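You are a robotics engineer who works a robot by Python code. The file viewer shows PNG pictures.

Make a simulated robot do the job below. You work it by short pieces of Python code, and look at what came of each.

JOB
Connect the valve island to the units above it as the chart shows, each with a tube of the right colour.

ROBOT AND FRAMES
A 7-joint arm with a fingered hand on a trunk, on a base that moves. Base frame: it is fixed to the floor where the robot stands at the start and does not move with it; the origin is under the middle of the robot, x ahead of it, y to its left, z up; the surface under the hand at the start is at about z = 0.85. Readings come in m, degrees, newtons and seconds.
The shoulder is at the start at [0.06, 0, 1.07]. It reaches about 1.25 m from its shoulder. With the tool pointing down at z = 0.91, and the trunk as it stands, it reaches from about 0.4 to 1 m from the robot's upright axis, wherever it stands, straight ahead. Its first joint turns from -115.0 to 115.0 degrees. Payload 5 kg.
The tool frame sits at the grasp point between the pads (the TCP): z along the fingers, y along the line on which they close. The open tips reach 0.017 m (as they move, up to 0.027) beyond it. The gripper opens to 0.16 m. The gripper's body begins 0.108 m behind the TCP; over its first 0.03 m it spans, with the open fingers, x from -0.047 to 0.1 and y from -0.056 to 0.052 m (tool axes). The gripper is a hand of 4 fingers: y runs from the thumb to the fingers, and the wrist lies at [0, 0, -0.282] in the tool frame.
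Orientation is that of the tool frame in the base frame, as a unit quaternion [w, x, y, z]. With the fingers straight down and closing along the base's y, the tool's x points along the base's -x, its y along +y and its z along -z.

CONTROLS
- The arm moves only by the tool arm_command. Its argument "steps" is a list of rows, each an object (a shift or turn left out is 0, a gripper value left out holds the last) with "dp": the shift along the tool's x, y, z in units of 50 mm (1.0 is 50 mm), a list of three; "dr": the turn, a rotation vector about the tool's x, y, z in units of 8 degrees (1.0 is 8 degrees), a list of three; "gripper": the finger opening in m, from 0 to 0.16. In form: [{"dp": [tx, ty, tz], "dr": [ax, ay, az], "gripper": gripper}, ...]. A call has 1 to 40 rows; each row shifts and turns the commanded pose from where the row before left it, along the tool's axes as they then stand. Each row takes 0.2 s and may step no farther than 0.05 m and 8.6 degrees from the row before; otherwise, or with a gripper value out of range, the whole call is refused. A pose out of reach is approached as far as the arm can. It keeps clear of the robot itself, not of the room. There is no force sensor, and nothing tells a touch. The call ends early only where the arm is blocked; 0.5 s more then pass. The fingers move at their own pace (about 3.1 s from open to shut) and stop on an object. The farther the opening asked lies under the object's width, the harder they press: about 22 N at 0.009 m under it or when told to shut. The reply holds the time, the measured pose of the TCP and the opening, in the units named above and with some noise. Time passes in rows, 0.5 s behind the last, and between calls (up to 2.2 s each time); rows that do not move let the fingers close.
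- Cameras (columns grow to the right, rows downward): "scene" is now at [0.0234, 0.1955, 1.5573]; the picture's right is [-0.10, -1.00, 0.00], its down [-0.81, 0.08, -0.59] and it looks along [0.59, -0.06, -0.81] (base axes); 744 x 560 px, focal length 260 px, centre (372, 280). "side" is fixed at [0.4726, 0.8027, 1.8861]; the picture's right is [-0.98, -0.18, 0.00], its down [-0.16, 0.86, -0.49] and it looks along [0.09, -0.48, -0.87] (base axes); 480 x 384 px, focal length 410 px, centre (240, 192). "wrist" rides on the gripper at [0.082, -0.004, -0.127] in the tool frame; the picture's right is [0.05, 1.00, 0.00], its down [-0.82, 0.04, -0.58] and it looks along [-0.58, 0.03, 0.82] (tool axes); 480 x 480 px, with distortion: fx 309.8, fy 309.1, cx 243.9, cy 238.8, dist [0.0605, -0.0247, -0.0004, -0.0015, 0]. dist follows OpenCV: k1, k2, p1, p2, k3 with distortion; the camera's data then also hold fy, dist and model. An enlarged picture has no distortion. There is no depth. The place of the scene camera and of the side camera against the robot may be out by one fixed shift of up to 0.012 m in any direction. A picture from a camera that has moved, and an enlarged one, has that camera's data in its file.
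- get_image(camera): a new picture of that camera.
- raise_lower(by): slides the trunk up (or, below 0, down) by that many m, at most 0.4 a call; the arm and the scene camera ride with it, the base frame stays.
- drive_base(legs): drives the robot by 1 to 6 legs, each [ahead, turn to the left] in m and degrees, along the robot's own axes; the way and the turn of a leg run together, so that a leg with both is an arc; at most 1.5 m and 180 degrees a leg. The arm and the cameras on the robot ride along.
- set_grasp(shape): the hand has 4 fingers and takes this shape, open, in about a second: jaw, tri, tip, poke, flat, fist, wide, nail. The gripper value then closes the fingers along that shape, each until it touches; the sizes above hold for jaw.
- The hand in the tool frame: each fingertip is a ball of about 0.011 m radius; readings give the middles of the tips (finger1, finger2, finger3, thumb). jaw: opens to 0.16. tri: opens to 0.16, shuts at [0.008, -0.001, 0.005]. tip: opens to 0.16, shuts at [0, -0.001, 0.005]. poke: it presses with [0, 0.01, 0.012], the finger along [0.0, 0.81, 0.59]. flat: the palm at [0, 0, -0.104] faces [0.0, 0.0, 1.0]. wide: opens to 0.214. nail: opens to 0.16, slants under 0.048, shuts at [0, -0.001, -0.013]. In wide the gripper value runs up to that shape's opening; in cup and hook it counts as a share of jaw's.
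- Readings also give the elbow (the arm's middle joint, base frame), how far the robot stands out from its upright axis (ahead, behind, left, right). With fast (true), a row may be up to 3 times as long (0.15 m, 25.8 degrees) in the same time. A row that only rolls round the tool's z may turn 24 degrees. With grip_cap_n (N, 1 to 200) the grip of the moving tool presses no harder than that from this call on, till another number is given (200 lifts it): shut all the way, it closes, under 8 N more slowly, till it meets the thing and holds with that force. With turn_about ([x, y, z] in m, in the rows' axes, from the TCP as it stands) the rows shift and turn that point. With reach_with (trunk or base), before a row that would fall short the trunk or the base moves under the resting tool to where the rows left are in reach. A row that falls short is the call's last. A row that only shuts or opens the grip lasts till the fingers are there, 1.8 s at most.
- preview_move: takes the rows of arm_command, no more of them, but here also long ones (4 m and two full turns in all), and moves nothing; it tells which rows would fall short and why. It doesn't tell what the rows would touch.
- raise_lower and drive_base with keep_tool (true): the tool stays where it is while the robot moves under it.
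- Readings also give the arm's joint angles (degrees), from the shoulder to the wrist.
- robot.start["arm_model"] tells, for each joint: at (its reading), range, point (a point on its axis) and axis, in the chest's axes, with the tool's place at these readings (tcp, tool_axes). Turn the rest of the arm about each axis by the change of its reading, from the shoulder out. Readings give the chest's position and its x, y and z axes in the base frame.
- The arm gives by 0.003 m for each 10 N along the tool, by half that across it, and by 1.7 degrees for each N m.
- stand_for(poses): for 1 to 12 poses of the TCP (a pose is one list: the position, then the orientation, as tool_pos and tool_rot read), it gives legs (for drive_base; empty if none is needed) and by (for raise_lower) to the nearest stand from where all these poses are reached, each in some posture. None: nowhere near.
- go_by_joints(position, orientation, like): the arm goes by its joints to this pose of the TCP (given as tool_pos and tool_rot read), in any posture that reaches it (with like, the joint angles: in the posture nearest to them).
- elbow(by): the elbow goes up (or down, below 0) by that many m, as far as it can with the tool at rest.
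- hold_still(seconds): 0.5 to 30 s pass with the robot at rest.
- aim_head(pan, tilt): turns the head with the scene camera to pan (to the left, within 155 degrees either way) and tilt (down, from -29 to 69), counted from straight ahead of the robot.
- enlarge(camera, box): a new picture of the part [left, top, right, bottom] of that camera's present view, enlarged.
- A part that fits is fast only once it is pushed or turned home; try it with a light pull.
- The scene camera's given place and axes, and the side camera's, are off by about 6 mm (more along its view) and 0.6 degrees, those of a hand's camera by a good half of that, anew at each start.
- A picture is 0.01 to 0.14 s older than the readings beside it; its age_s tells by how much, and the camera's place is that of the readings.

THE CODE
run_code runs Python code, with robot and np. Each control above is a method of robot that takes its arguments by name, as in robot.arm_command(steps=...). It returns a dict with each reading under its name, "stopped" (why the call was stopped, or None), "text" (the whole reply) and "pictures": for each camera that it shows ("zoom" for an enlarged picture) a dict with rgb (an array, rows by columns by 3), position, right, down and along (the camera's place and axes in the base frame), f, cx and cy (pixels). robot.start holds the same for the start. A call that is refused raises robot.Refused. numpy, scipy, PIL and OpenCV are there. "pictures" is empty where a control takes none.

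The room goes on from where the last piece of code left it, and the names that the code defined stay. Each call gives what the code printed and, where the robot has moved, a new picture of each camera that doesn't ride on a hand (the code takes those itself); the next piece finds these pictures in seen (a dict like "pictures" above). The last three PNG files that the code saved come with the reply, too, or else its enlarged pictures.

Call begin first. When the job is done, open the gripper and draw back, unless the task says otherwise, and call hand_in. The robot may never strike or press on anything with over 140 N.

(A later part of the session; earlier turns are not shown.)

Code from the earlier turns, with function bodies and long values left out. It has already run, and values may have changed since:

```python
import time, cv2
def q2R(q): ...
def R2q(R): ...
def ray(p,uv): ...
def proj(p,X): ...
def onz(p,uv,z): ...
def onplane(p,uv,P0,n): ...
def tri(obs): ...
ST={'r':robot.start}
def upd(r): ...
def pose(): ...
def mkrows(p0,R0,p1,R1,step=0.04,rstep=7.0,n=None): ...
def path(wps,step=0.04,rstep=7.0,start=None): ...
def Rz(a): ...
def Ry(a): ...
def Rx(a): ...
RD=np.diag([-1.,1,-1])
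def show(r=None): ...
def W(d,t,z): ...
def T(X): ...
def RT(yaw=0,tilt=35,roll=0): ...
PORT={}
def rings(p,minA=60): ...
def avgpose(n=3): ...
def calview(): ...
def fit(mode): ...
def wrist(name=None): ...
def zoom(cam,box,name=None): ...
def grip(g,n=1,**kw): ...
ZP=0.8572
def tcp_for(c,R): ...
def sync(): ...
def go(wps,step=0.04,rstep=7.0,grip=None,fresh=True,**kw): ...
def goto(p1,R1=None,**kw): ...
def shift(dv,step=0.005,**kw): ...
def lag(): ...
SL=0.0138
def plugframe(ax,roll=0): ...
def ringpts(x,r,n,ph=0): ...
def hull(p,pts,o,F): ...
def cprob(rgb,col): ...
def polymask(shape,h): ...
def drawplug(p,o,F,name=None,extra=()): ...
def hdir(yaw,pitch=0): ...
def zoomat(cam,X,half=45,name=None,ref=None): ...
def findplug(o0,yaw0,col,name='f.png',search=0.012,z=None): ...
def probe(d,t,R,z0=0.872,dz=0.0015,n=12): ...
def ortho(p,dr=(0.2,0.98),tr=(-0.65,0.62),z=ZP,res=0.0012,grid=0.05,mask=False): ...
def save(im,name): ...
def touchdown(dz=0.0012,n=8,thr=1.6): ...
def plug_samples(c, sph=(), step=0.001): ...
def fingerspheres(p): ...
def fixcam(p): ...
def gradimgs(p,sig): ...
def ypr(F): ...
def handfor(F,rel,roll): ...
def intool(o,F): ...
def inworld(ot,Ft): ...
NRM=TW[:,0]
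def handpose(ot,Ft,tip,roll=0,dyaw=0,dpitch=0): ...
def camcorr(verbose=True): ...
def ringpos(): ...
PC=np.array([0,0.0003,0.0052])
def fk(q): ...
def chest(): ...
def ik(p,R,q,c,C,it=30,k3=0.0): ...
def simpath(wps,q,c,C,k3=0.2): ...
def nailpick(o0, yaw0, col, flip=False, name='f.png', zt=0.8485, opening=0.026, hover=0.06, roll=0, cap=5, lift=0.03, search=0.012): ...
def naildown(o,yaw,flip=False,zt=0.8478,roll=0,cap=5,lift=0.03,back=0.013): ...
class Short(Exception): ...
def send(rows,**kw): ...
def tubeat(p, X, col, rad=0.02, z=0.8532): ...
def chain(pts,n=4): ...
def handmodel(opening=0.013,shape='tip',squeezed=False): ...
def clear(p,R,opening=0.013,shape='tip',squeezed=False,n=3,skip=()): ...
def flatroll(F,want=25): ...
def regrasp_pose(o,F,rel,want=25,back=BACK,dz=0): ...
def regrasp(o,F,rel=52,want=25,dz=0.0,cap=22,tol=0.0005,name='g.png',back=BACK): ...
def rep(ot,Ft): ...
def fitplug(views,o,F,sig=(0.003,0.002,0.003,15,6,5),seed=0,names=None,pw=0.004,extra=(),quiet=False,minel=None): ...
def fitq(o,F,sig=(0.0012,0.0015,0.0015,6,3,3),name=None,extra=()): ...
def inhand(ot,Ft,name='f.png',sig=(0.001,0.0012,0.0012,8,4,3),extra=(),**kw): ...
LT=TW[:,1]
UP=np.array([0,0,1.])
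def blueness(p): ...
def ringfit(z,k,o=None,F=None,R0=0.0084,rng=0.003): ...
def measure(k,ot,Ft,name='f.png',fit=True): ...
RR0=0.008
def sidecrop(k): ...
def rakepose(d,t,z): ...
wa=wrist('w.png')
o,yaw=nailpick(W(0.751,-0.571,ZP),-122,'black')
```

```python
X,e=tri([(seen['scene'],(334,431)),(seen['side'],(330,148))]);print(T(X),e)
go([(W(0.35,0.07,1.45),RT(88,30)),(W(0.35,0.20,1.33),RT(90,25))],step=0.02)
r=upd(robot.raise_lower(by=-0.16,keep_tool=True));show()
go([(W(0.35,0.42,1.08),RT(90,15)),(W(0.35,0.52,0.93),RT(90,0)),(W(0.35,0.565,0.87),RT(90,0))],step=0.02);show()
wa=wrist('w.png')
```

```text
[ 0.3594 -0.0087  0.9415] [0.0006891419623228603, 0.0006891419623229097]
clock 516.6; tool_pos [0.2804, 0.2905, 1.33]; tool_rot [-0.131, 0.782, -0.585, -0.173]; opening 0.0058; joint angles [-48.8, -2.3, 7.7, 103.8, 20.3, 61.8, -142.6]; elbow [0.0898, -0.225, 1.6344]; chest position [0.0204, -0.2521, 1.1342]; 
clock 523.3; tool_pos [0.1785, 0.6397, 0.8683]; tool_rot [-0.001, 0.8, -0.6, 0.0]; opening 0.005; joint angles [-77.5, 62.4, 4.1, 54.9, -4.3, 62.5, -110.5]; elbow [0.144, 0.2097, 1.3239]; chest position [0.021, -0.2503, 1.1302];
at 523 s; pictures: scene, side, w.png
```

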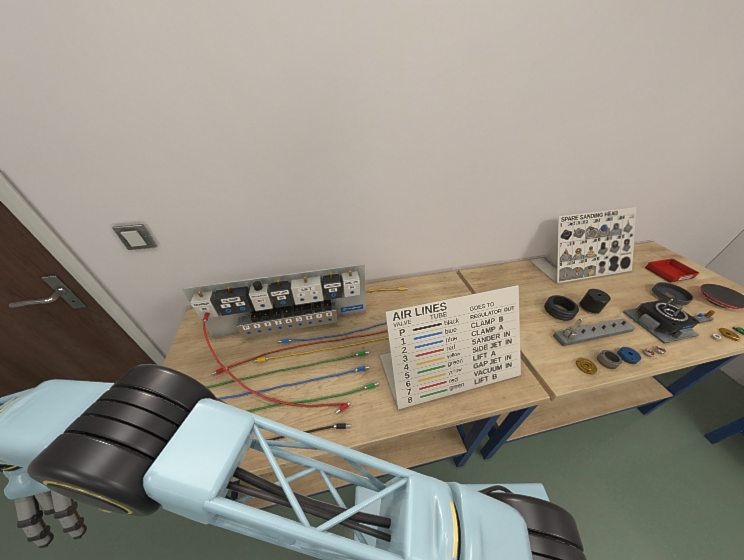

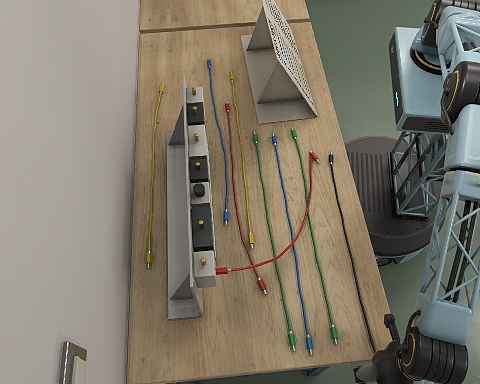

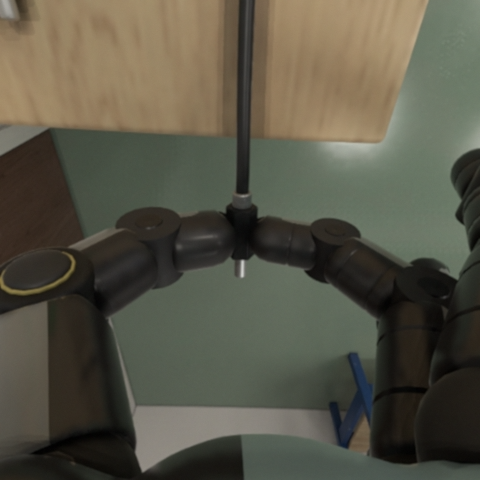

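```python
def edgedrop(d,t,yaw):
    # d,t: place of the sleeve's middle, beyond the edge
    goto(W(d,t,0.862),RT(yaw,0),step=0.015);goto(W(d,t,0.843),RT(yaw,-10),step=0.008)
    op=ST['r']['opening'];grip(0.034,2,grip_cap_n=200)
    goto(W(d,t,0.90)+hdir(yaw)*0.003,RT(yaw,-5),step=0.015);print('dropped at edge, opening was',op)
edgedrop(0.35,0.574,90)
wa=wrist('w.png')
go([(W(0.38,0.5,1.1),RT(70,0)),(W(0.42,0.0,1.3),RT(0,0))])
def stand(d,t,h=0,keep=False):
    c,C=chest();c=T(c);h0=np.degrees(np.arctan2(T(C[:,0])[1],T(C[:,0])[0]));v=np.array([d-c[0],t-c[1]]);L=np.linalg.norm(v);a=np.degrees(np.arctan2(v[1],v[0]))
    wrap=lambda x:(x+180)%360-180
    if abs(wrap(a-h0))>90: a=wrap(a+180);L=-L
    legs=[[0,float(wrap(a-h0))],[float(L),0],[0,float(wrap(h-a))]]
    legs=[l for l in legs if abs(l[0])>0.005 or abs(l[1])>1.5];print(np.round(legs,2).tolist())
    r=upd(robot.drive_base(legs=legs,keep_tool=keep));c,C=chest();print('stand',T(c),np.degrees(np.arctan2(T(C[:,0])[1],T(C[:,0])[0])).round(1),r['stopped'],'tool',T(pose()[0]));sync()
stand(-0.24,0.08,0)
upd(robot.aim_head(pan=0,tilt=10))
```

```text
dropped at edge, opening was 0.0043
[[0.0, -48.13], [-0.38, 0.0], [0.0, 60.01]]
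stand [-0.2373  0.0805  1.1312] -0.0 None tool [0.1718 0.4192 1.3002]
at 542 s; pictures: scene, side, w.png
```

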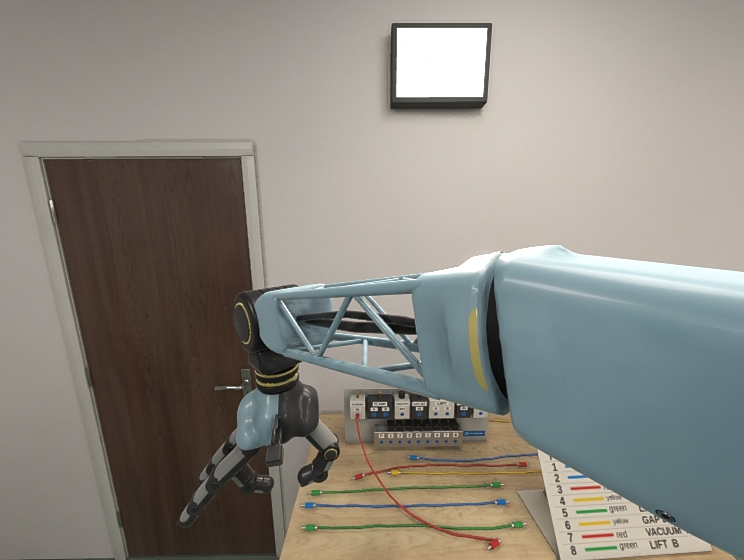

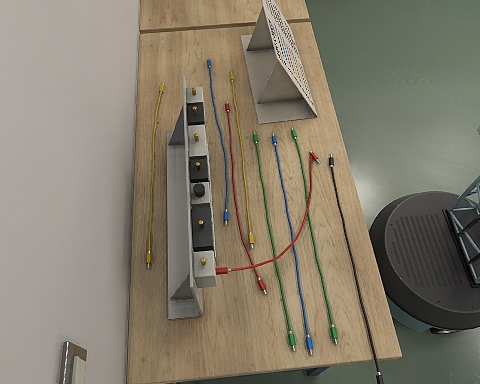

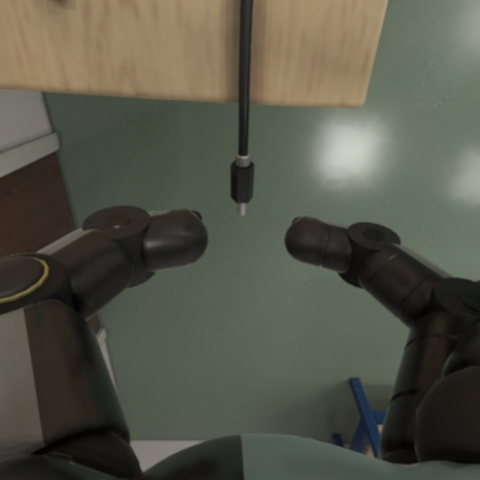

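```python
upd(robot.aim_head(pan=0,tilt=28))
goto(W(0.40,0.50,1.10),RT(45,0));upd(robot.set_grasp(shape='tip'));grip(0.03,1)
def trunk(zs):
    for i in range(3):
        dz=zs-ST['r']['chest position'][2]
        if abs(dz)<0.015: break
        upd(robot.raise_lower(by=float(np.clip(dz,-0.4,0.4)),keep_tool=True))
    sync();print('trunk',ST['r']['chest position'][2])
goto(W(0.38,0.55,0.97),RT(80,10));trunk(0.76)
def edgeviews(d,t,yaw,name='f.png',pitch=-15,z=0.838):
    X=W(d,t,z);a=hdir(yaw);l=np.cross(UP,a)
    goto(X+[0,0,0.075]-l*0.03,RT(yaw,5));w1=zoomat('wrist',X,45)
    goto(X+[0,0,0.045]-l*0.025+a*0.005,RT(yaw,33,25));w2=zoomat('wrist',X,50);show()
    return fitplug([w1,w2],X+a*0.013-UP*0.002,plugframe(hdir(yaw,pitch)),sig=(0.004,0.005,0.005,25,8,7),names=name,pw=0.002)
o,F=edgeviews(0.35,0.574,90)
```

```text
trunk 1.091
clock 556.1; tool_pos [0.1962, 0.6603, 0.8838]; tool_rot [-0.003, 0.714, -0.61, -0.344]; opening 0.0297; joint angles [-11.9, 48.3, 23.9, 90.9, 29.8, 50.5, -164.5]; elbow [0.1518, 0.2322, 1.3913]; chest position [-0.2514, 0.0112, 1.0872]; 
fit [0.3524 0.5871 0.8394] [ 90.9 -15.5  -3.2] score 0.274
at 556 s; pictures: scene, side, f.png
```

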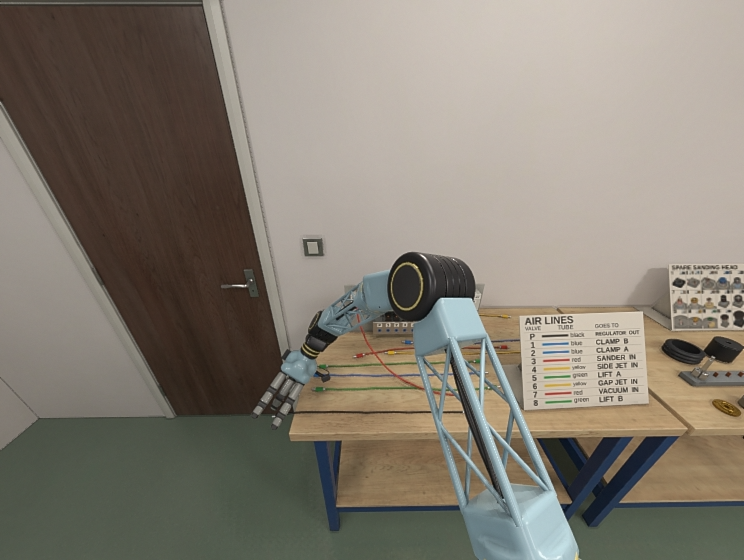

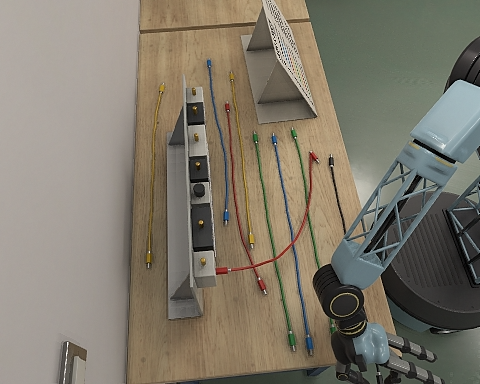

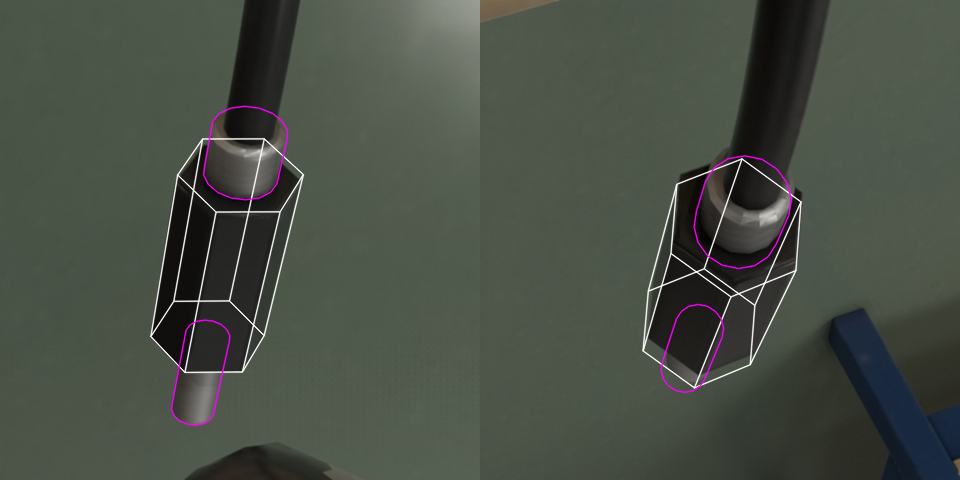

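```python
goto(W(0.38,0.55,0.97),RT(60,20,10));show()
r=upd(robot.raise_lower(by=-0.33,keep_tool=True));print(r['text'])
```

```text
clock 558.2; tool_pos [0.2128, 0.636, 0.97]; tool_rot [0.082, -0.592, 0.783, 0.175]; opening 0.0297; joint angles [-26.8, 29.8, 8.8, 101.5, 21.9, 37.0, -130.2]; elbow [0.0123, 0.229, 1.4988]; chest position [-0.2509, 0.0112, 1.0871]; 
clock: 559.2
tool_pos: [0.213, 0.6356, 0.9702]
tool_rot: [0.081, -0.591, 0.783, 0.175]
opening: 0.0297
shape: tip
fingertips: [[0.0302, 0.1252, -0.0144], [-0.0004, 0.0251, 0.0059], [-0.0299, 0.1251, -0.0152], [-0.0002, -0.027, 0.0027]]
joint angles: [-27.4, 28.6, 8.0, 100.9, 22.0, 38.8, -129.8]
elbow: [0.0015, 0.2229, 1.4871]
out of reach, approached as far as the arm can: row 1
trunk travel left (down, up): [-0.424, 0.566]
robot x, y, heading: [-0.2486, 0.0091, 16.0]
stands out: [0.694, 0.31, 0.567, 0.35]
chest position: [-0.2514, 0.0112, 1.0706]
chest axes: [[0.9604, 0.2788, -0.0001], [-0.2788, 0.9604, -0.0003], [0.0001, 0.0003, 1.0]]
head pan, tilt: [0.0, 27.9]
at 559 s; pictures: scene, side
```

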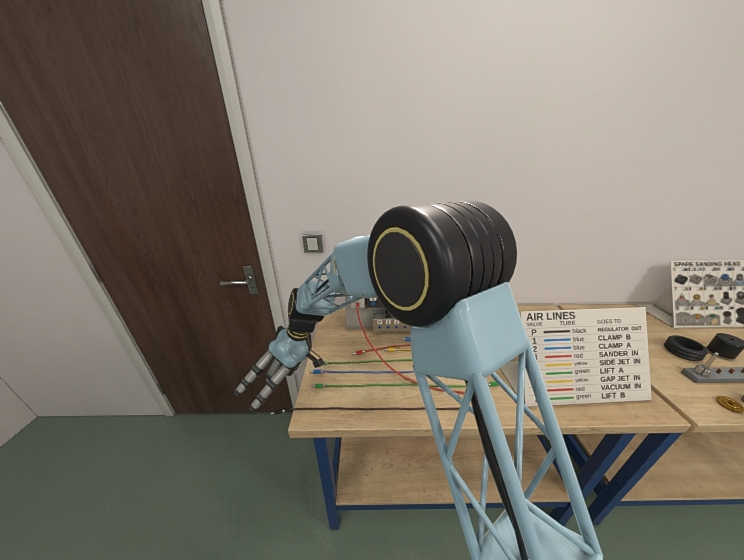

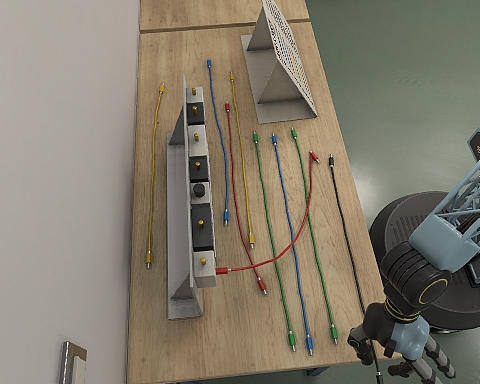

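```python
def trunk(zs):
    # hand goes to a free place, then rides with the trunk
    dz=zs-ST['r']['chest position'][2]
    if abs(dz)<0.015: return
    p,R=pose()
    if dz<0 and p[2]+dz<1.08: goto(np.r_[p[:2],1.08-dz],R)
    while abs(dz)>0.015:
        upd(robot.raise_lower(by=float(np.clip(dz,-0.4,0.4))));dz=zs-ST['r']['chest position'][2]
    sync();print('trunk',ST['r']['chest position'][2])
goto(W(0.36,0.35,1.1),RT(30,20))
trunk(0.74);show()
go([(W(0.38,0.55,0.97),RT(70,25,15))]);show()
ot,Ft=regrasp(o,F,rel=49,cap=200)
ot,Ft=inhand(ot,Ft,'f1.png');show()
```

```text
trunk 0.7417
clock 567.3; tool_pos [0.247, 0.4355, 1.0812]; tool_rot [0.159, -0.387, 0.906, 0.068]; opening 0.0297; joint angles [-26.7, 1.3, -0.6, 80.7, 1.5, 78.2, -94.1]; elbow [-0.152, 0.0665, 1.2397]; chest position [-0.2497, 0.0115, 0.7417]; 
clock 569.7; tool_pos [0.2106, 0.6353, 0.9729]; tool_rot [0.07, -0.64, 0.725, 0.243]; opening 0.0302; joint angles [-24.4, 19.5, 7.9, 73.5, 25.0, 76.5, -128.7]; elbow [-0.0387, 0.1641, 1.1959]; chest position [-0.2497, 0.0116, 0.7417]; 
[(0.2, 'thumb', 'table'), (34.0, 'finger', 'table'), (41.4, 'cam', 'table')]
  centre err axial -0.8 side -0.0 up -3.2 [ 91.2 -15.3  -2.6]
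  centre err axial 0.2 side -0.3 up -1.7 [ 91.1 -15.1  -2.8]
  centre err axial 0.4 side -0.6 up -1.6 [ 91.1 -15.1  -2.4]
  centre err axial 0.4 side -0.5 up -1.3 [ 91.  -15.2  -2.7]
  centre err axial 1.1 side -0.3 up -1.1 [ 91.  -15.   -2.7]
  centre err axial 0.2 side 0.0 up -0.3 [ 90.9 -15.2  -2.6]
closed 0.0091 [[0.0309, 0.1133, -0.0054], [0.0001, 0.0145, 0.0063], [-0.0295, 0.114, -0.0064], [-0.0005, -0.0161, 0.0039]]
in hand t=575 op 0.0091: rel 47.8 side -2.8 roll -33 pinch at [-19.5   0.1  -1.6] tip [-23.6  -1.4  28.8]
clock 575.4; tool_pos [0.182, 0.6427, 0.8457]; tool_rot [-0.014, 0.687, -0.646, -0.332]; opening 0.0091; joint angles [-19.9, 25.2, 11.9, 84.2, 35.5, 72.9, -148.0]; elbow [0.0057, 0.1844, 1.1733]; chest position [-0.25, 0.0117, 0.74];
at 575 s; pictures: scene, side, g.png, f1.png
```

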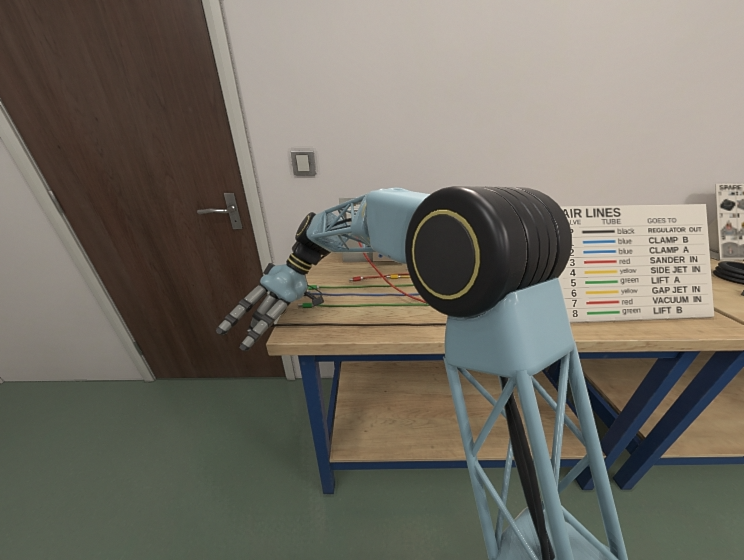

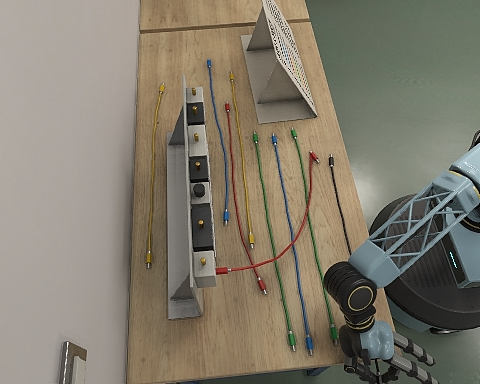

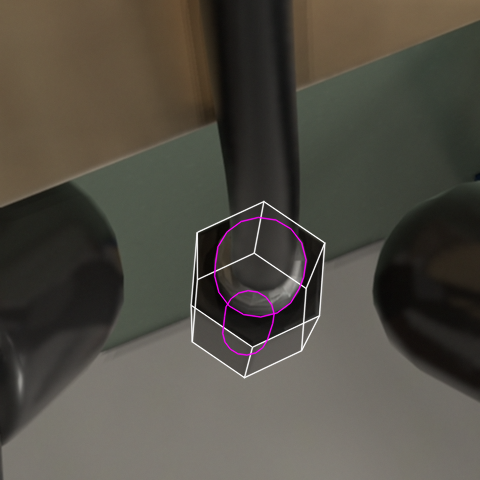

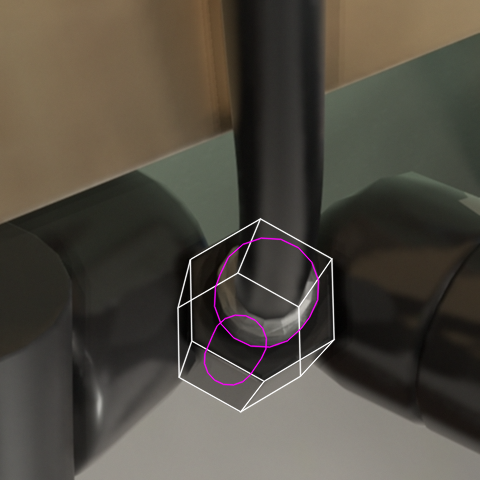

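```python
def tipto(ot,Ft,d,t,z,roll=25,yaw=0,pitch=0): return handpose(ot,Ft,W(d,t,z),roll,yaw,pitch)
def approach(k,ot,Ft,roll,name='f.png'):
    ot,Ft=inhand(ot,Ft,None)
    p,R=handpose(ot,Ft,PORT[k]-NRM*0.012,roll,0,-1.5);pe=p+NRM*0.026
    print('clear',clear(pe,R,squeezed=True),clear(pe,R,n=1))
    goto(p,R,step=0.012,rstep=5)
    ot,Ft,e=measure(k,ot,Ft,name);rep(ot,Ft);return ot,Ft,e
k='P'
p,R=ST['cmd'];go([(p+W(0,0,0.05),R)],fresh=False,step=0.015)
wps=[tipto(ot,Ft,0.50,0.53,1.02,25,65),tipto(ot,Ft,0.63,0.38,1.09,25,35),tipto(ot,Ft,0.66,0.17,1.07,30,10),tipto(ot,Ft,0.66,0.17,0.92,35,0),tipto(ot,Ft,0.675,0.235,0.90,35,0)]
print(simpath(wps,ST['r']['joint angles'],*chest(),k3=0));print([clear(p,R,squeezed=True,n=1) for p,R in wps])
go(wps,step=0.03,rstep=6);show()
ot,Ft,e=approach(k,ot,Ft,35)
wv=wrist('w.png')
```

```text
[(array([ -11.,   21.,    8.,   75.,   51.,   71., -141.]), 71, np.float64(0.0)), (array([  -8.,   19.,   -1.,   69.,   46.,   61., -121.]), 61, np.float64(0.0)), (array([  -1.,   13.,   -8.,   81.,   49.,   51., -115.]), 51, np.float64(0.0)), (array([  -1.,   13.,   -4.,  101.,   68.,   30., -130.]), 30, np.float64(0.0001)), (array([  -5.,   15.,   -2.,  100.,   69.,   24., -129.]), 24, np.float64(0.0))]
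[[(148.8, 'thumb', 'table')], [(81.4, 'thumb', 'units')], [(64.0, 'thumb', 'units')], [(45.5, 'thumb', 'table')], [(25.5, 'thumb', 'table')]]
clock 583.8; tool_pos [0.5472, 0.4019, 0.9002]; tool_rot [0.348, -0.022, 0.874, 0.338]; opening 0.009; joint angles [-4.0, 15.2, -0.8, 100.5, 69.3, 23.7, -129.3]; elbow [-0.0316, 0.0874, 1.2117]; chest position [-0.2498, 0.0116, 0.7401]; 
in hand t=584 op 0.0090: rel 48.3 side -7.6 roll -35 pinch at [-20.    1.   -0.9] tip [-22.9  -5.1  29.5]
clear [(5.7, 'thumb', 'island'), (9.5, 'finger', 'island'), (17.9, 'idleF', 'units')] [(5.7, 'thumb', 'island')]
 tip-port [-12.3  -0.7   1.6] ypr [-0.1 -0.5 -4.7] ring [ 0.9 -0.4] 14 0.67 lag [-0.4  0.3  0.6] fit 0.49
in hand t=586 op 0.0091: rel 47.7 side -7.2 roll -39 pinch at [-20.1   0.9  -1. ] tip [-23.3  -4.8  29.3]
at 588 s; pictures: scene, side, f.png, w.png
```

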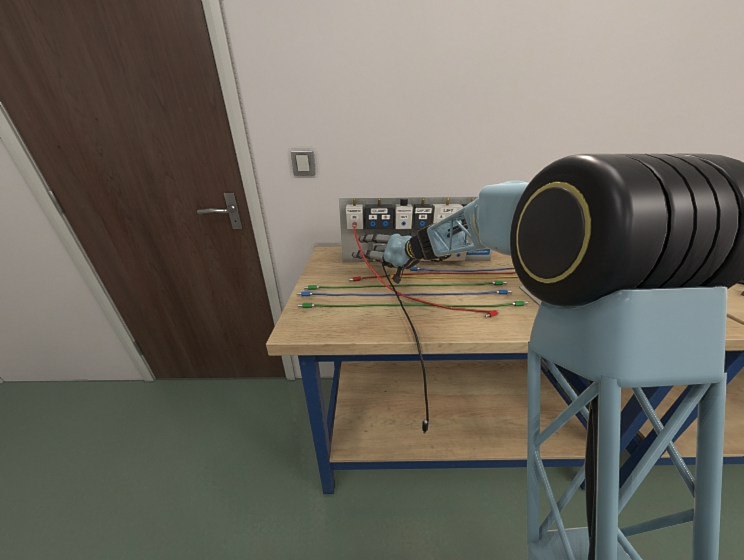

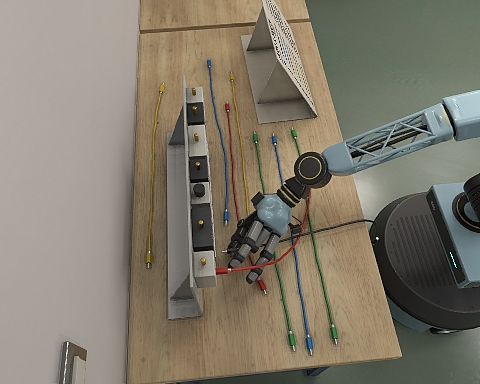

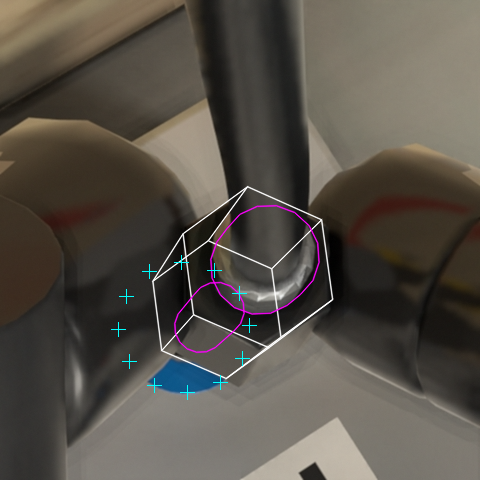

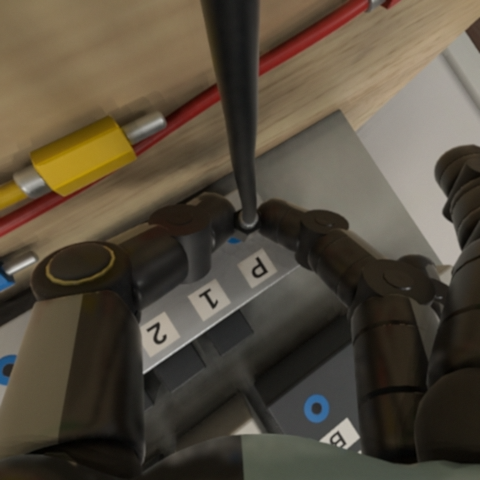

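```python
def mkhand(rel,side,roll,c):
    a=RD.T@Ry(rel)@Rz(side)@[1,0,0];y=np.array([0,1.,0])-a*a[1];y/=np.linalg.norm(y);B=np.stack([a,y,np.cross(a,y)],1)
    return PC-B@(np.array(c)/1000),B@Rx(roll)
def bright(p,g=0.55):
    q=dict(p);q['rgb']=np.clip((p['rgb']/255.)**g*1.6*255-90,0,255).astype(np.uint8);return q
z=zoom('wrist',[204,180,284,260])
ot,Ft=mkhand(47.5,-2.5,-33,(-19.5,0.1,-1.6));o,F=inworld(ot,Ft)
o,F=fitplug([z],o,F,sig=(0.0005,0.0006,0.0006,2,1.5,1),quiet=True,minel=0.013);ot,Ft=intool(o,F);rep(ot,Ft);print(ST['score'])
zb_=bright(z);save(np.hstack([zb_['rgb'],drawplug(zb_,o,F)]),'f.png')
```

```text
in hand t=586 op 0.0091: rel 46.4 side -2.3 roll -33 pinch at [-19.5   0.4  -1.3] tip [-23.9  -1.5  28.4]
0.5480676178403745
at 590 s; pictures: f.png
```

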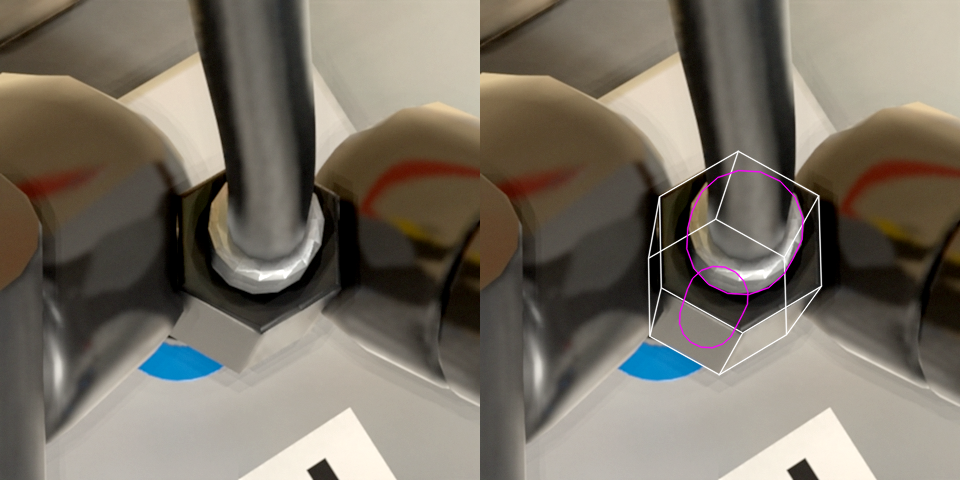

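```python
def params(ot,Ft):
    a=Ft[:,0];y=np.array([0,1.,0])-a*a[1];y/=np.linalg.norm(y);B=np.stack([a,y,np.cross(a,y)],1);c=B.T@(PC-ot);M=B.T@Ft
    return [np.degrees(np.arctan2(a[2],-a[0])),np.degrees(np.arcsin(a[1])),np.degrees(np.arctan2(M[2,1],M[1,1])),c*1000]
def hfit(ot,Ft,wide=1.0):
    assert ST['r']['opening']>0.006,'plug lost'
    rel,side,roll,c=params(ot,Ft);A=ST['anchor']
    ot,Ft=mkhand(rel,0.5*(side+A[1]),0.5*(roll+A[2]),(0.3*c[0]+0.7*A[3][0],0.5*(c[1]+A[3][1]),c[2]))
    z=zoom('wrist',[199,170,289,260]);o,F=inworld(ot,Ft)
    o,F=fitplug([z],o,F,sig=(0.0005,0.0006*wide,0.0006*wide,2*wide,1.6*wide,1.1*wide),quiet=True,minel=0.011);ot,Ft=intool(o,F)
    return ot,Ft,z,o,F
def measure(k,ot,Ft,name='f.png',wide=1.0):
    ot,Ft,z,o,F=hfit(ot,Ft,wide)
    C,n,sc=ringfit(z,k,o,F,R0=RR0,rng=0.0035)
    if C is None or sc<0.12: C=PORT[k]
    e=T(o+F[:,0]*SL-C)*1000;pa=params(ot,Ft)
    a=np.radians(np.arange(0,360,30));ST['im']=drawplug(bright(z,0.65),o,F,name,[C+RR0*(np.cos(x)*LT+np.sin(x)*UP) for x in a])
    print(' tip',e.round(1),'yp',ypr(F)[:2],'ring',(T(C-PORT[k])*1000).round(1)[1:],n,sc,'lag',lag()[0].round(1),'fit %.2f rel %.1f side %.1f up %.1f'%(ST['score'],pa[0],pa[1],pa[3][2]))
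    ST['ringok']=sc>=0.12
    return ot,Ft,e/1000
def lineup(k,ot,Ft,roll,name='f.png'):
    ot,Ft,_,_,_=hfit(ot,Ft,1.5)
    p,R=handpose(ot,Ft,PORT[k]-NRM*0.010,roll,0,-1.5);pe=p+NRM*0.024
    print('clear',clear(pe,R,squeezed=True,n=2),clear(pe,R,n=1))
    goto(p,R,step=0.012,rstep=5)
    ot,Ft,e=measure(k,ot,Ft,name);shift(W(-0.0035-e[0],-e[1],-e[2]))
    for i in range(5):
        ot,Ft,e=measure(k,ot,Ft,name)
        if np.hypot(e[1],e[2])<0.00055: break
        shift(W(min(0,-0.002-e[0]),-e[1]*0.8,-e[2]*0.8))
    return ot,Ft,e
def push(k,ot,Ft,e,name='f1.png'):
    l0=lag()[0][0]
    shift(W(0.004-e[0],-e[1]*0.5,-e[2]*0.5),step=0.002)
    ot,Ft,e=measure(k,ot,Ft,name)
    if e[0]<0.0018 and lag()[0][0]-l0<-2.2 or np.hypot(e[1],e[2])>0.0016:
        print('NOT IN');shift(W(-0.007,0,0));return ot,Ft,False
    ok=False
    for i in range(9):
        o,F=inworld(ot,Ft);a=T(F[:,0]);lat=np.clip(a*0.03*0.6,-0.0015,0.0015)
        shift(W(0.003 if e[0]<0.009 else 0.002,lat[1],lat[2]),step=0.002)
        ot,Ft,e=measure(k,ot,Ft,name);dl=lag()[0][0]-l0
        if e[0]>0.0125 and dl<-4.3: ok=True;break
        if dl<-7.5: break
    print('seated' if ok else 'STALLED');ST['l0']=l0
    return ot,Ft,ok
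def release(k,pull=True,g=0.020,away=(0.05,0.05)):
    ims=[sidecrop(k)];dl=lag()[0][0]-ST['l0']
    shift(W(dl/1000-0.0018,0,0),step=0.002);print('pull lag',(lag()[0][0]-ST['l0']).round(1));ims.append(sidecrop(k))
    shift(W(0.002,0,0));grip(g,1)
    p,R=ST['cmd'];up=np.cross(NRM,R[:,1]);up/=np.linalg.norm(up)
    shift(-NRM*0.012+up*0.012,step=0.006);shift(-NRM*away[0]+up*away[1],step=0.02)
    ims.append(sidecrop(k));save(cv2.resize(np.hstack(ims),None,fx=1.3,fy=1.3),'z1.png')
ST['anchor']=params(ot,Ft)
ot,Ft,e=lineup('P',ot,Ft,35)
ot,Ft,ok=push('P',ot,Ft,e)
save(sidecrop('P'),'z1.png')
```

```text
clear [(6.9, 'thumb', 'island'), (7.8, 'finger', 'island')] [(3.8, 'idleF', 'units')]
 tip [-11.   -1.    0.4] yp [ 0.4 -0.8] ring [ 0.3 -1.2] 37 0.71 lag [-1.  -0.8 -1.1] fit 0.60 rel 46.1 side -1.8 up -1.2
 tip [-3.8  0.5  0.5] yp [ 0.7 -0.6] ring [ 0.2 -1.4] 33 0.73 lag [-1.2 -0.6 -0.9] fit 0.59 rel 46.1 side -1.5 up -1.2
 tip [-4.   0.4  0.5] yp [ 0.6 -0.5] ring [ 0.2 -1.1] 33 0.72 lag [-1.4 -0.3 -0.4] fit 0.60 rel 46.0 side -1.5 up -1.2
 tip [-4.8 -0.4  0.3] yp [ 0.7 -0.4] ring [ 0.4 -1.1] 34 0.73 lag [-2.3 -0.6 -0.1] fit 0.63 rel 46.1 side -1.4 up -1.1
 tip [5.4 0.1 0.3] yp [0.6 0. ] ring [ 0.4 -1.1] 32 0.7 lag [-0.7 -0.3 -0.3] fit 0.65 rel 45.5 side -1.3 up -1.2
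 tip [7.  0.1 0.2] yp [ 0.5 -1. ] ring [ 0.5 -2.7] 29 0.61 lag [-2.2 -0.4 -1.8] fit 0.64 rel 46.2 side -2.0 up -1.5
 tip [9.7 0.1 0.2] yp [-0.4 -0.1] ring [ 0.3 -1.3] 28 0.65 lag [-2.5 -0.5 -0.7] fit 0.65 rel 45.0 side -2.2 up -1.4
 tip [11.5  0.3  0.1] yp [-0.3 -0. ] ring [ 0.7 -2.1] 28 0.63 lag [-2.6  0.1 -1.6] fit 0.67 rel 44.9 side -2.2 up -1.4
 tip [11.8  0.2  0.2] yp [-0.5 -0.1] ring [-0.3 -0.1] 28 0.7 lag [-4.4 -0.8  0.4] fit 0.66 rel 44.8 side -2.3 up -1.4
 tip [14.   0.2  0.1] yp [-0.5  0.2] ring [ 0.4 -1.4] 28 0.69 lag [-4.1  0.1 -1.1] fit 0.66 rel 44.5 side -2.2 up -1.4
 tip [16.   0.1  0.2] yp [-0.6  0.4] ring [ 0.4 -0.6] 24 0.7 lag [-4.1  0.3 -0.3] fit 0.64 rel 44.4 side -2.1 up -1.4
 tip [16.1  0.2  0.2] yp [-0.5  0.4] ring [ 0.3 -0.6] 24 0.69 lag [-6.   0.2 -0.5] fit 0.64 rel 44.5 side -2.0 up -1.4
 tip [17.6  0.4  0. ] yp [-0.5  0.4] ring [ 0.9 -0.7] 25 0.68 lag [-6.4  1.2 -0.8] fit 0.63 rel 44.4 side -2.0 up -1.4
 tip [17.9  0.4  0. ] yp [-0.3  0.5] ring [ 1.  -0.7] 25 0.67 lag [-8.   1.5 -0.8] fit 0.63 rel 44.2 side -1.9 up -1.3
seated
at 610 s; pictures: scene, side, f.png, f1.png, z1.png
```

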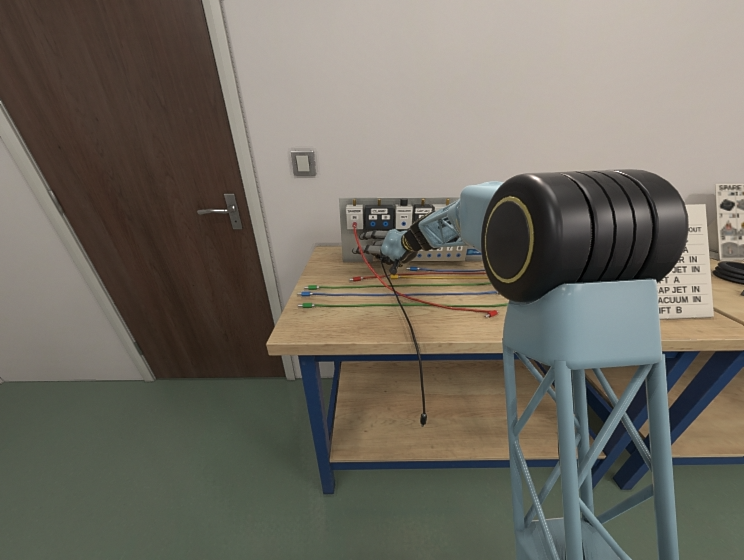

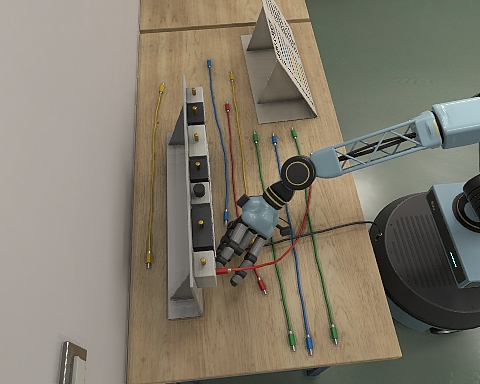

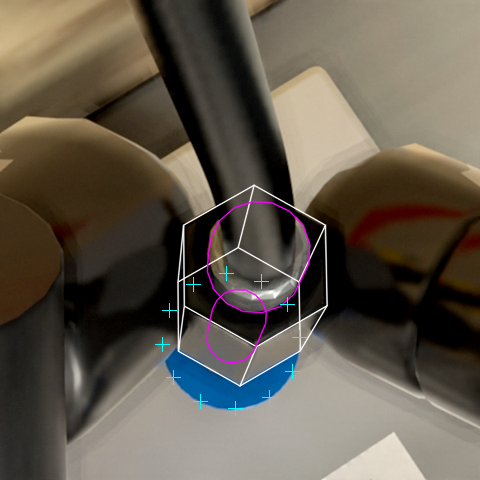

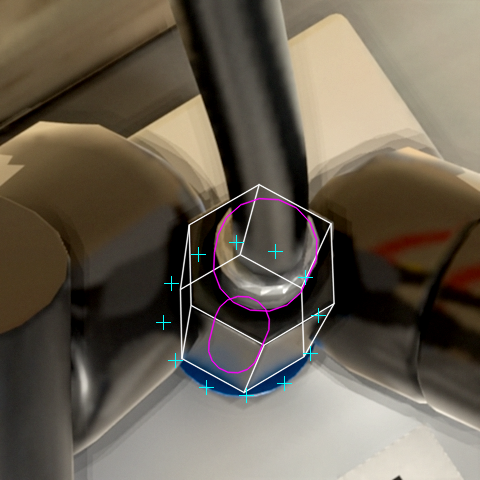

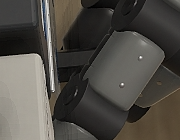

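```python
release('P')
p,R=pose();goto(W(0.56,0.12,1.0),RT(0,35,10))
wv=wrist();zz=zoomat('wrist',PORT['P']-NRM*0.015,45,'z2.png');zoomat('side',PORT['P']-NRM*0.02,32,'z3.png')
```

```text
pull lag -0.1
at 620 s; pictures: scene, side, z1.png, z2.png, z3.png
```

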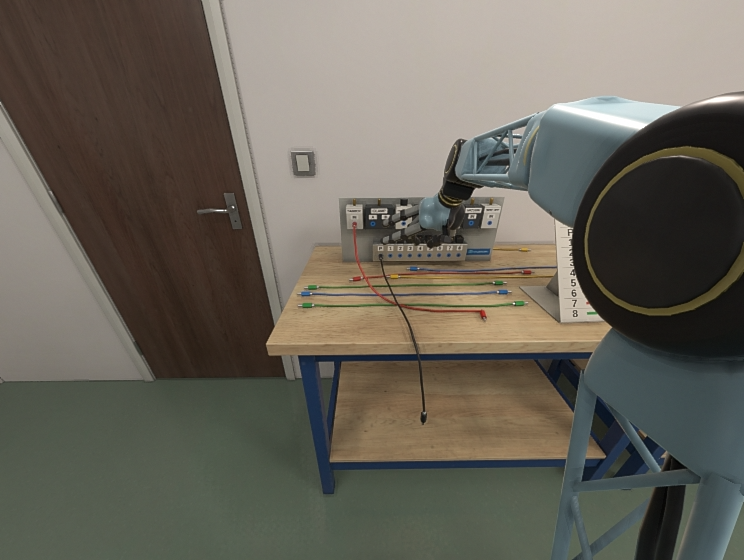

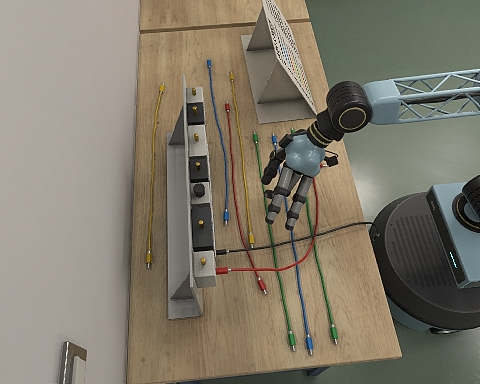

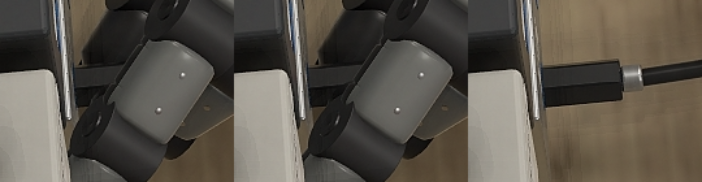

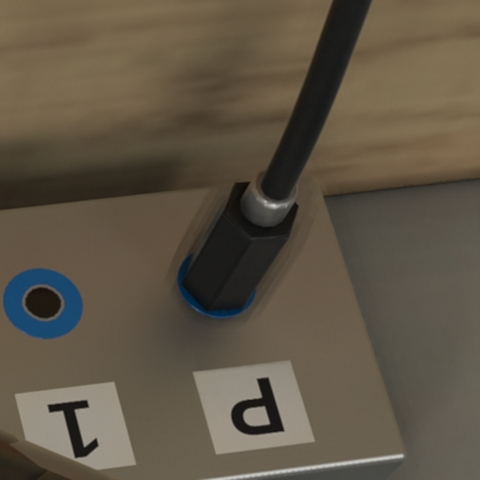

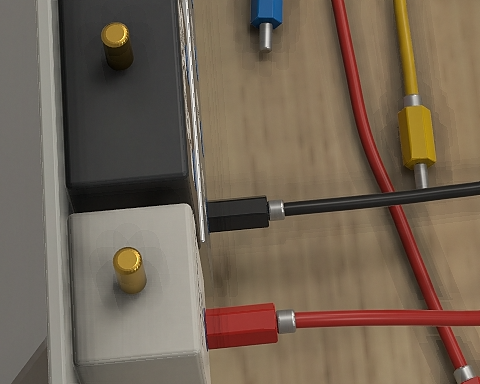

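```python
goto(W(0.45,0.2,1.12),RT(20,10),grip=0.03)
upd(robot.set_grasp(shape='nail'));grip(0.026,1)
upd(robot.raise_lower(by=0.25));sync()
goto(W(0.47,0.44,1.12),RT(70,0))
upd(robot.raise_lower(by=0.25,keep_tool=True));show()
goto(W(0.49,0.47,0.96),RT(90,0));show()
wa=wrist();save(ortho(wa,(0.38,0.62),(0.34,0.56),res=0.0006,grid=0.025),'m1.png')
```

```text
clock 636.4; tool_pos [0.3279, 0.5522, 1.1213]; tool_rot [-0.004, -0.684, 0.73, -0.001]; opening 0.0271; joint angles [-26.7, 36.1, 3.6, 86.8, -2.8, 57.3, -129.0]; elbow [0.0446, 0.2555, 1.6184]; chest position [-0.2496, 0.0116, 1.24]; 
clock 637.9; tool_pos [0.3387, 0.5875, 0.9602]; tool_rot [-0.002, 0.803, -0.596, 0.002]; opening 0.0266; joint angles [-25.3, 49.9, 8.1, 84.2, -8.9, 46.1, -143.8]; elbow [0.1108, 0.3022, 1.5299]; chest position [-0.2506, 0.0111, 1.2399];
at 638 s; pictures: scene, side, m1.png
```

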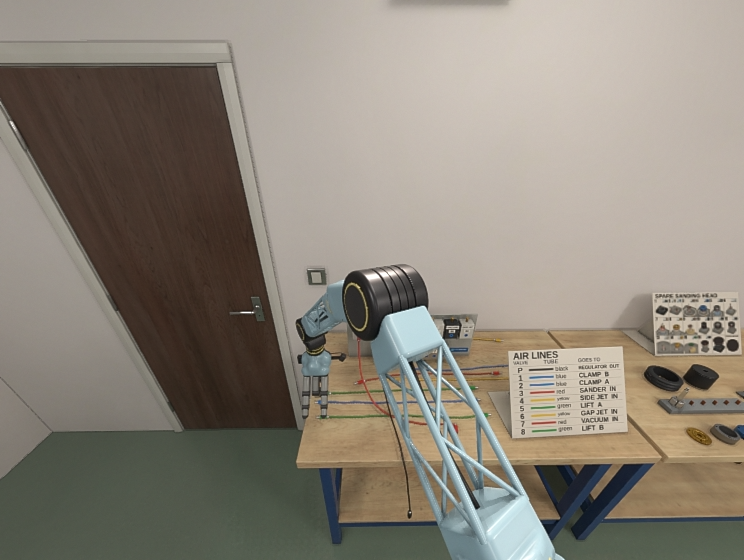

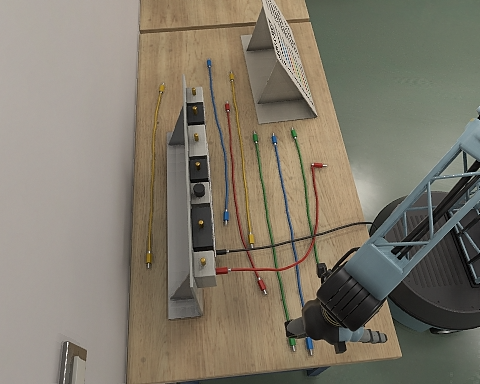

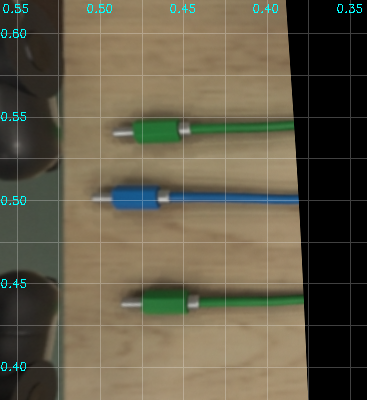

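```python
X,h=tubeat(wa,W(0.5,0.422,0.853),'blue',0.018)
if h<0: h+=180
grip(0.018)
naildown(X,h,roll=2,back=0,lift=0.03)
wa=wrist('w.png')
go([(W(0.48,0.60,0.93),RT(90,5))],step=0.02);show();wa=wrist('w2.png')
```

```text
tube [0.5017 0.422 ] heading -91.5 spread [10.2  1.5]
nail pick: lag [-0.1  0.7  2.7] opening 0.0 0.0
clock 648.0; tool_pos [0.2919, 0.7104, 0.9315]; tool_rot [-0.028, 0.8, -0.598, -0.034]; opening 0.0; joint angles [-31.5, 57.2, 9.8, 73.5, -5.9, 46.6, -139.6]; elbow [0.1032, 0.362, 1.4753]; chest position [-0.2492, 0.011, 1.239];
at 648 s; pictures: scene, side, w.png, w2.png
```

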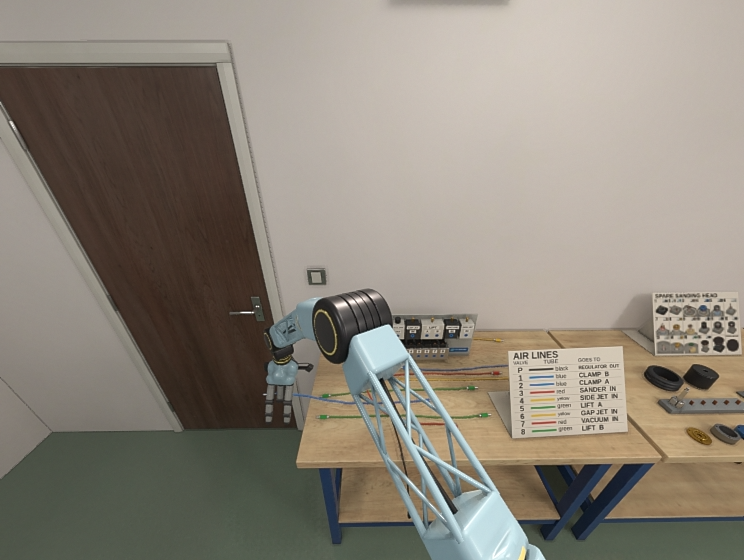

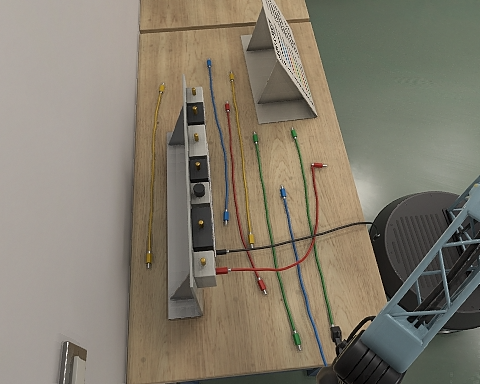

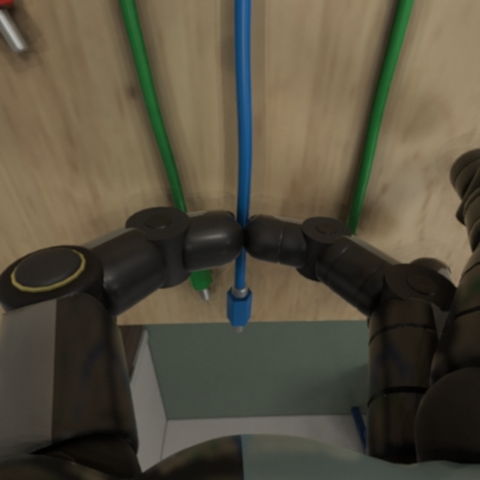

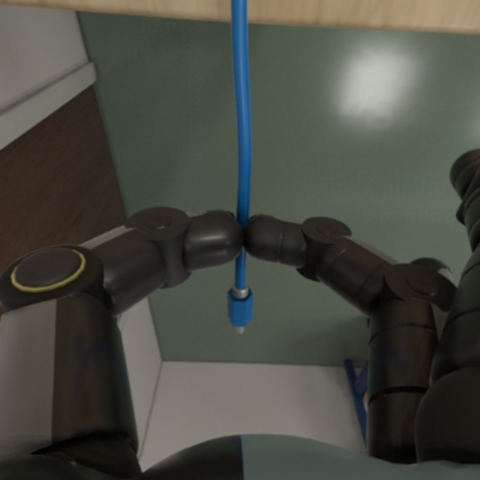

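```python
go([(W(0.44,0.74,1.0),RT(90,20)),(W(0.42,0.80,1.12),RT(90,30))],step=0.02)
save(zoom('side',[220,150,420,384])['rgb'],'z1.png')
go([(W(0.40,0.66,1.38),RT(90,35)),(W(0.38,0.55,1.49),RT(90,35))],step=0.025);show()
```

```text
clock 656.5; tool_pos [0.2107, 0.6374, 1.4925]; tool_rot [-0.179, 0.763, -0.573, -0.24]; opening 0.0; joint angles [-4.1, 17.9, 33.8, 77.8, 19.9, 67.5, -149.7]; elbow [-0.024, 0.1175, 1.7038]; chest position [-0.2495, 0.0112, 1.2389];
at 657 s; pictures: scene, side, z1.png
```

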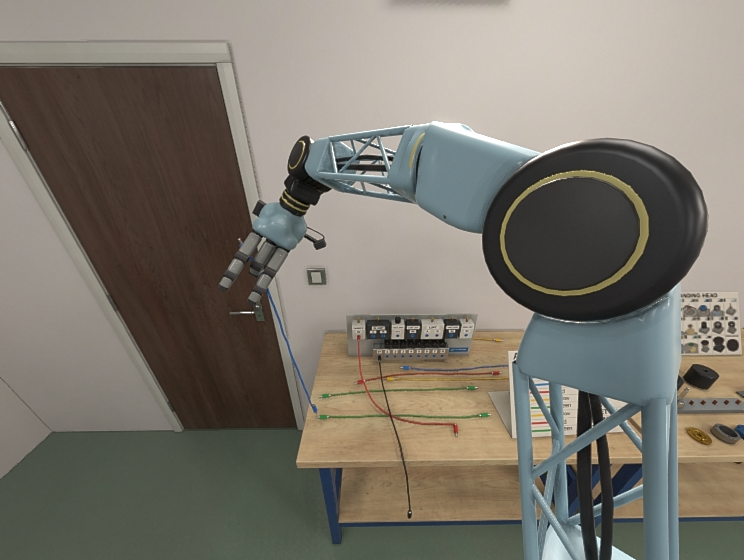

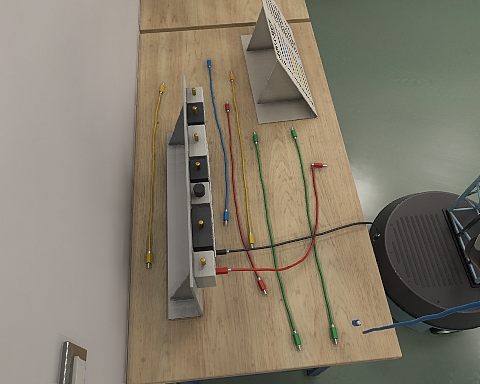

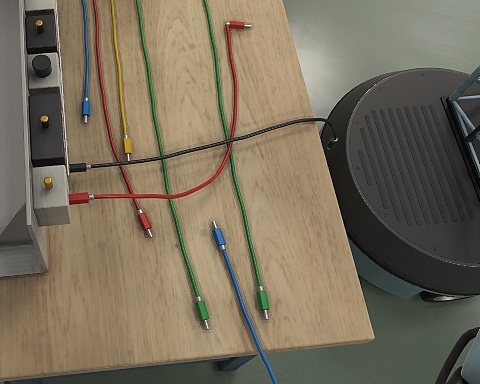

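```python
def laydown(t0,t1,d0=0.33,d1=0.35,z0=1.47,zs=0.76):
    goto(W(d0,t0,z0),RT(90,30),step=0.025);upd(robot.hold_still(seconds=1.0))
    n=8;dz=(zs-ST['r']['chest position'][2])/n;zend=0.97;sync()
    for i in range(n):
        s=(i+1)/n;p,R=ST['cmd'];c=T(p)
        upd(robot.raise_lower(by=float(dz)));c[2]+=dz;ST['cmd']=(W(*c),R)
        go([(W(d0+(d1-d0)*s,t0+(t1-0.06-t0)*s,z0+(zend-z0)*s),RT(90,30*(1-s)))],step=0.03,fresh=False)
    goto(W(d1,t1-0.01,0.89),RT(90,0),step=0.02);show()
laydown(0.08,0.52)
goto(W(0.35,0.52,0.87),RT(90,0),step=0.02)
wa=wrist('w.png')
```

```text
clock 675.9; tool_pos [0.2505, 0.347, 1.2205]; tool_rot [-0.083, 0.794, -0.593, -0.107]; opening 0.0; joint angles [61.7, 23.6, 96.8, 94.0, -10.8, 79.7, -145.3]; elbow [-0.0282, -0.0796, 1.4598]; chest position [-0.2497, 0.0106, 1.0006]; 
Traceback (most recent call last):
  File "code78", line 9, in <module>
    laydown(0.08,0.52)
    ~~~~~~~^^^^^^^^^^^
  File "code78", line 7, in laydown
    go([(W(d0+(d1-d0)*s,t0+(t1-0.06-t0)*s,z0+(zend-z0)*s),RT(90,30*(1-s)))],step=0.03,fresh=False)
    ~~^^^^^^^^^^^^^^^^^^^^^^^^^^^^^^^^^^^^^^^^^^^^^^^^^^^^^^^^^^^^^^^^^^^^^^^^^^^^^^^^^^^^^^^^^^^^
  File "code21", line 8, in go
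    r=send(rows,**kw);p,R=wps[-1]
  File "code44", line 7, in send
    sync();show();raise Short(str(r['stopped'])+' | '+' '.join(l for l in r['text'].split('\n') if 'reach' in l or 'block' in l))
                  ^^^^^^^^^^^^^^^^^^^^^^^^^^^^^^^^^^^^^^^^^^^^^^^^^^^^^^^^^^^^^^^^^^^^^^^^^^^^^^^^^^^^^^^^^^^^^^^^^^^^^^^^^^^^^^^
Short: None | out of reach, approached as far as the arm can: row 2 (row 2: the arm would meet the robot's body; short by 0.008 m and 1.0 degrees)
at 676 s; pictures: scene, side
```

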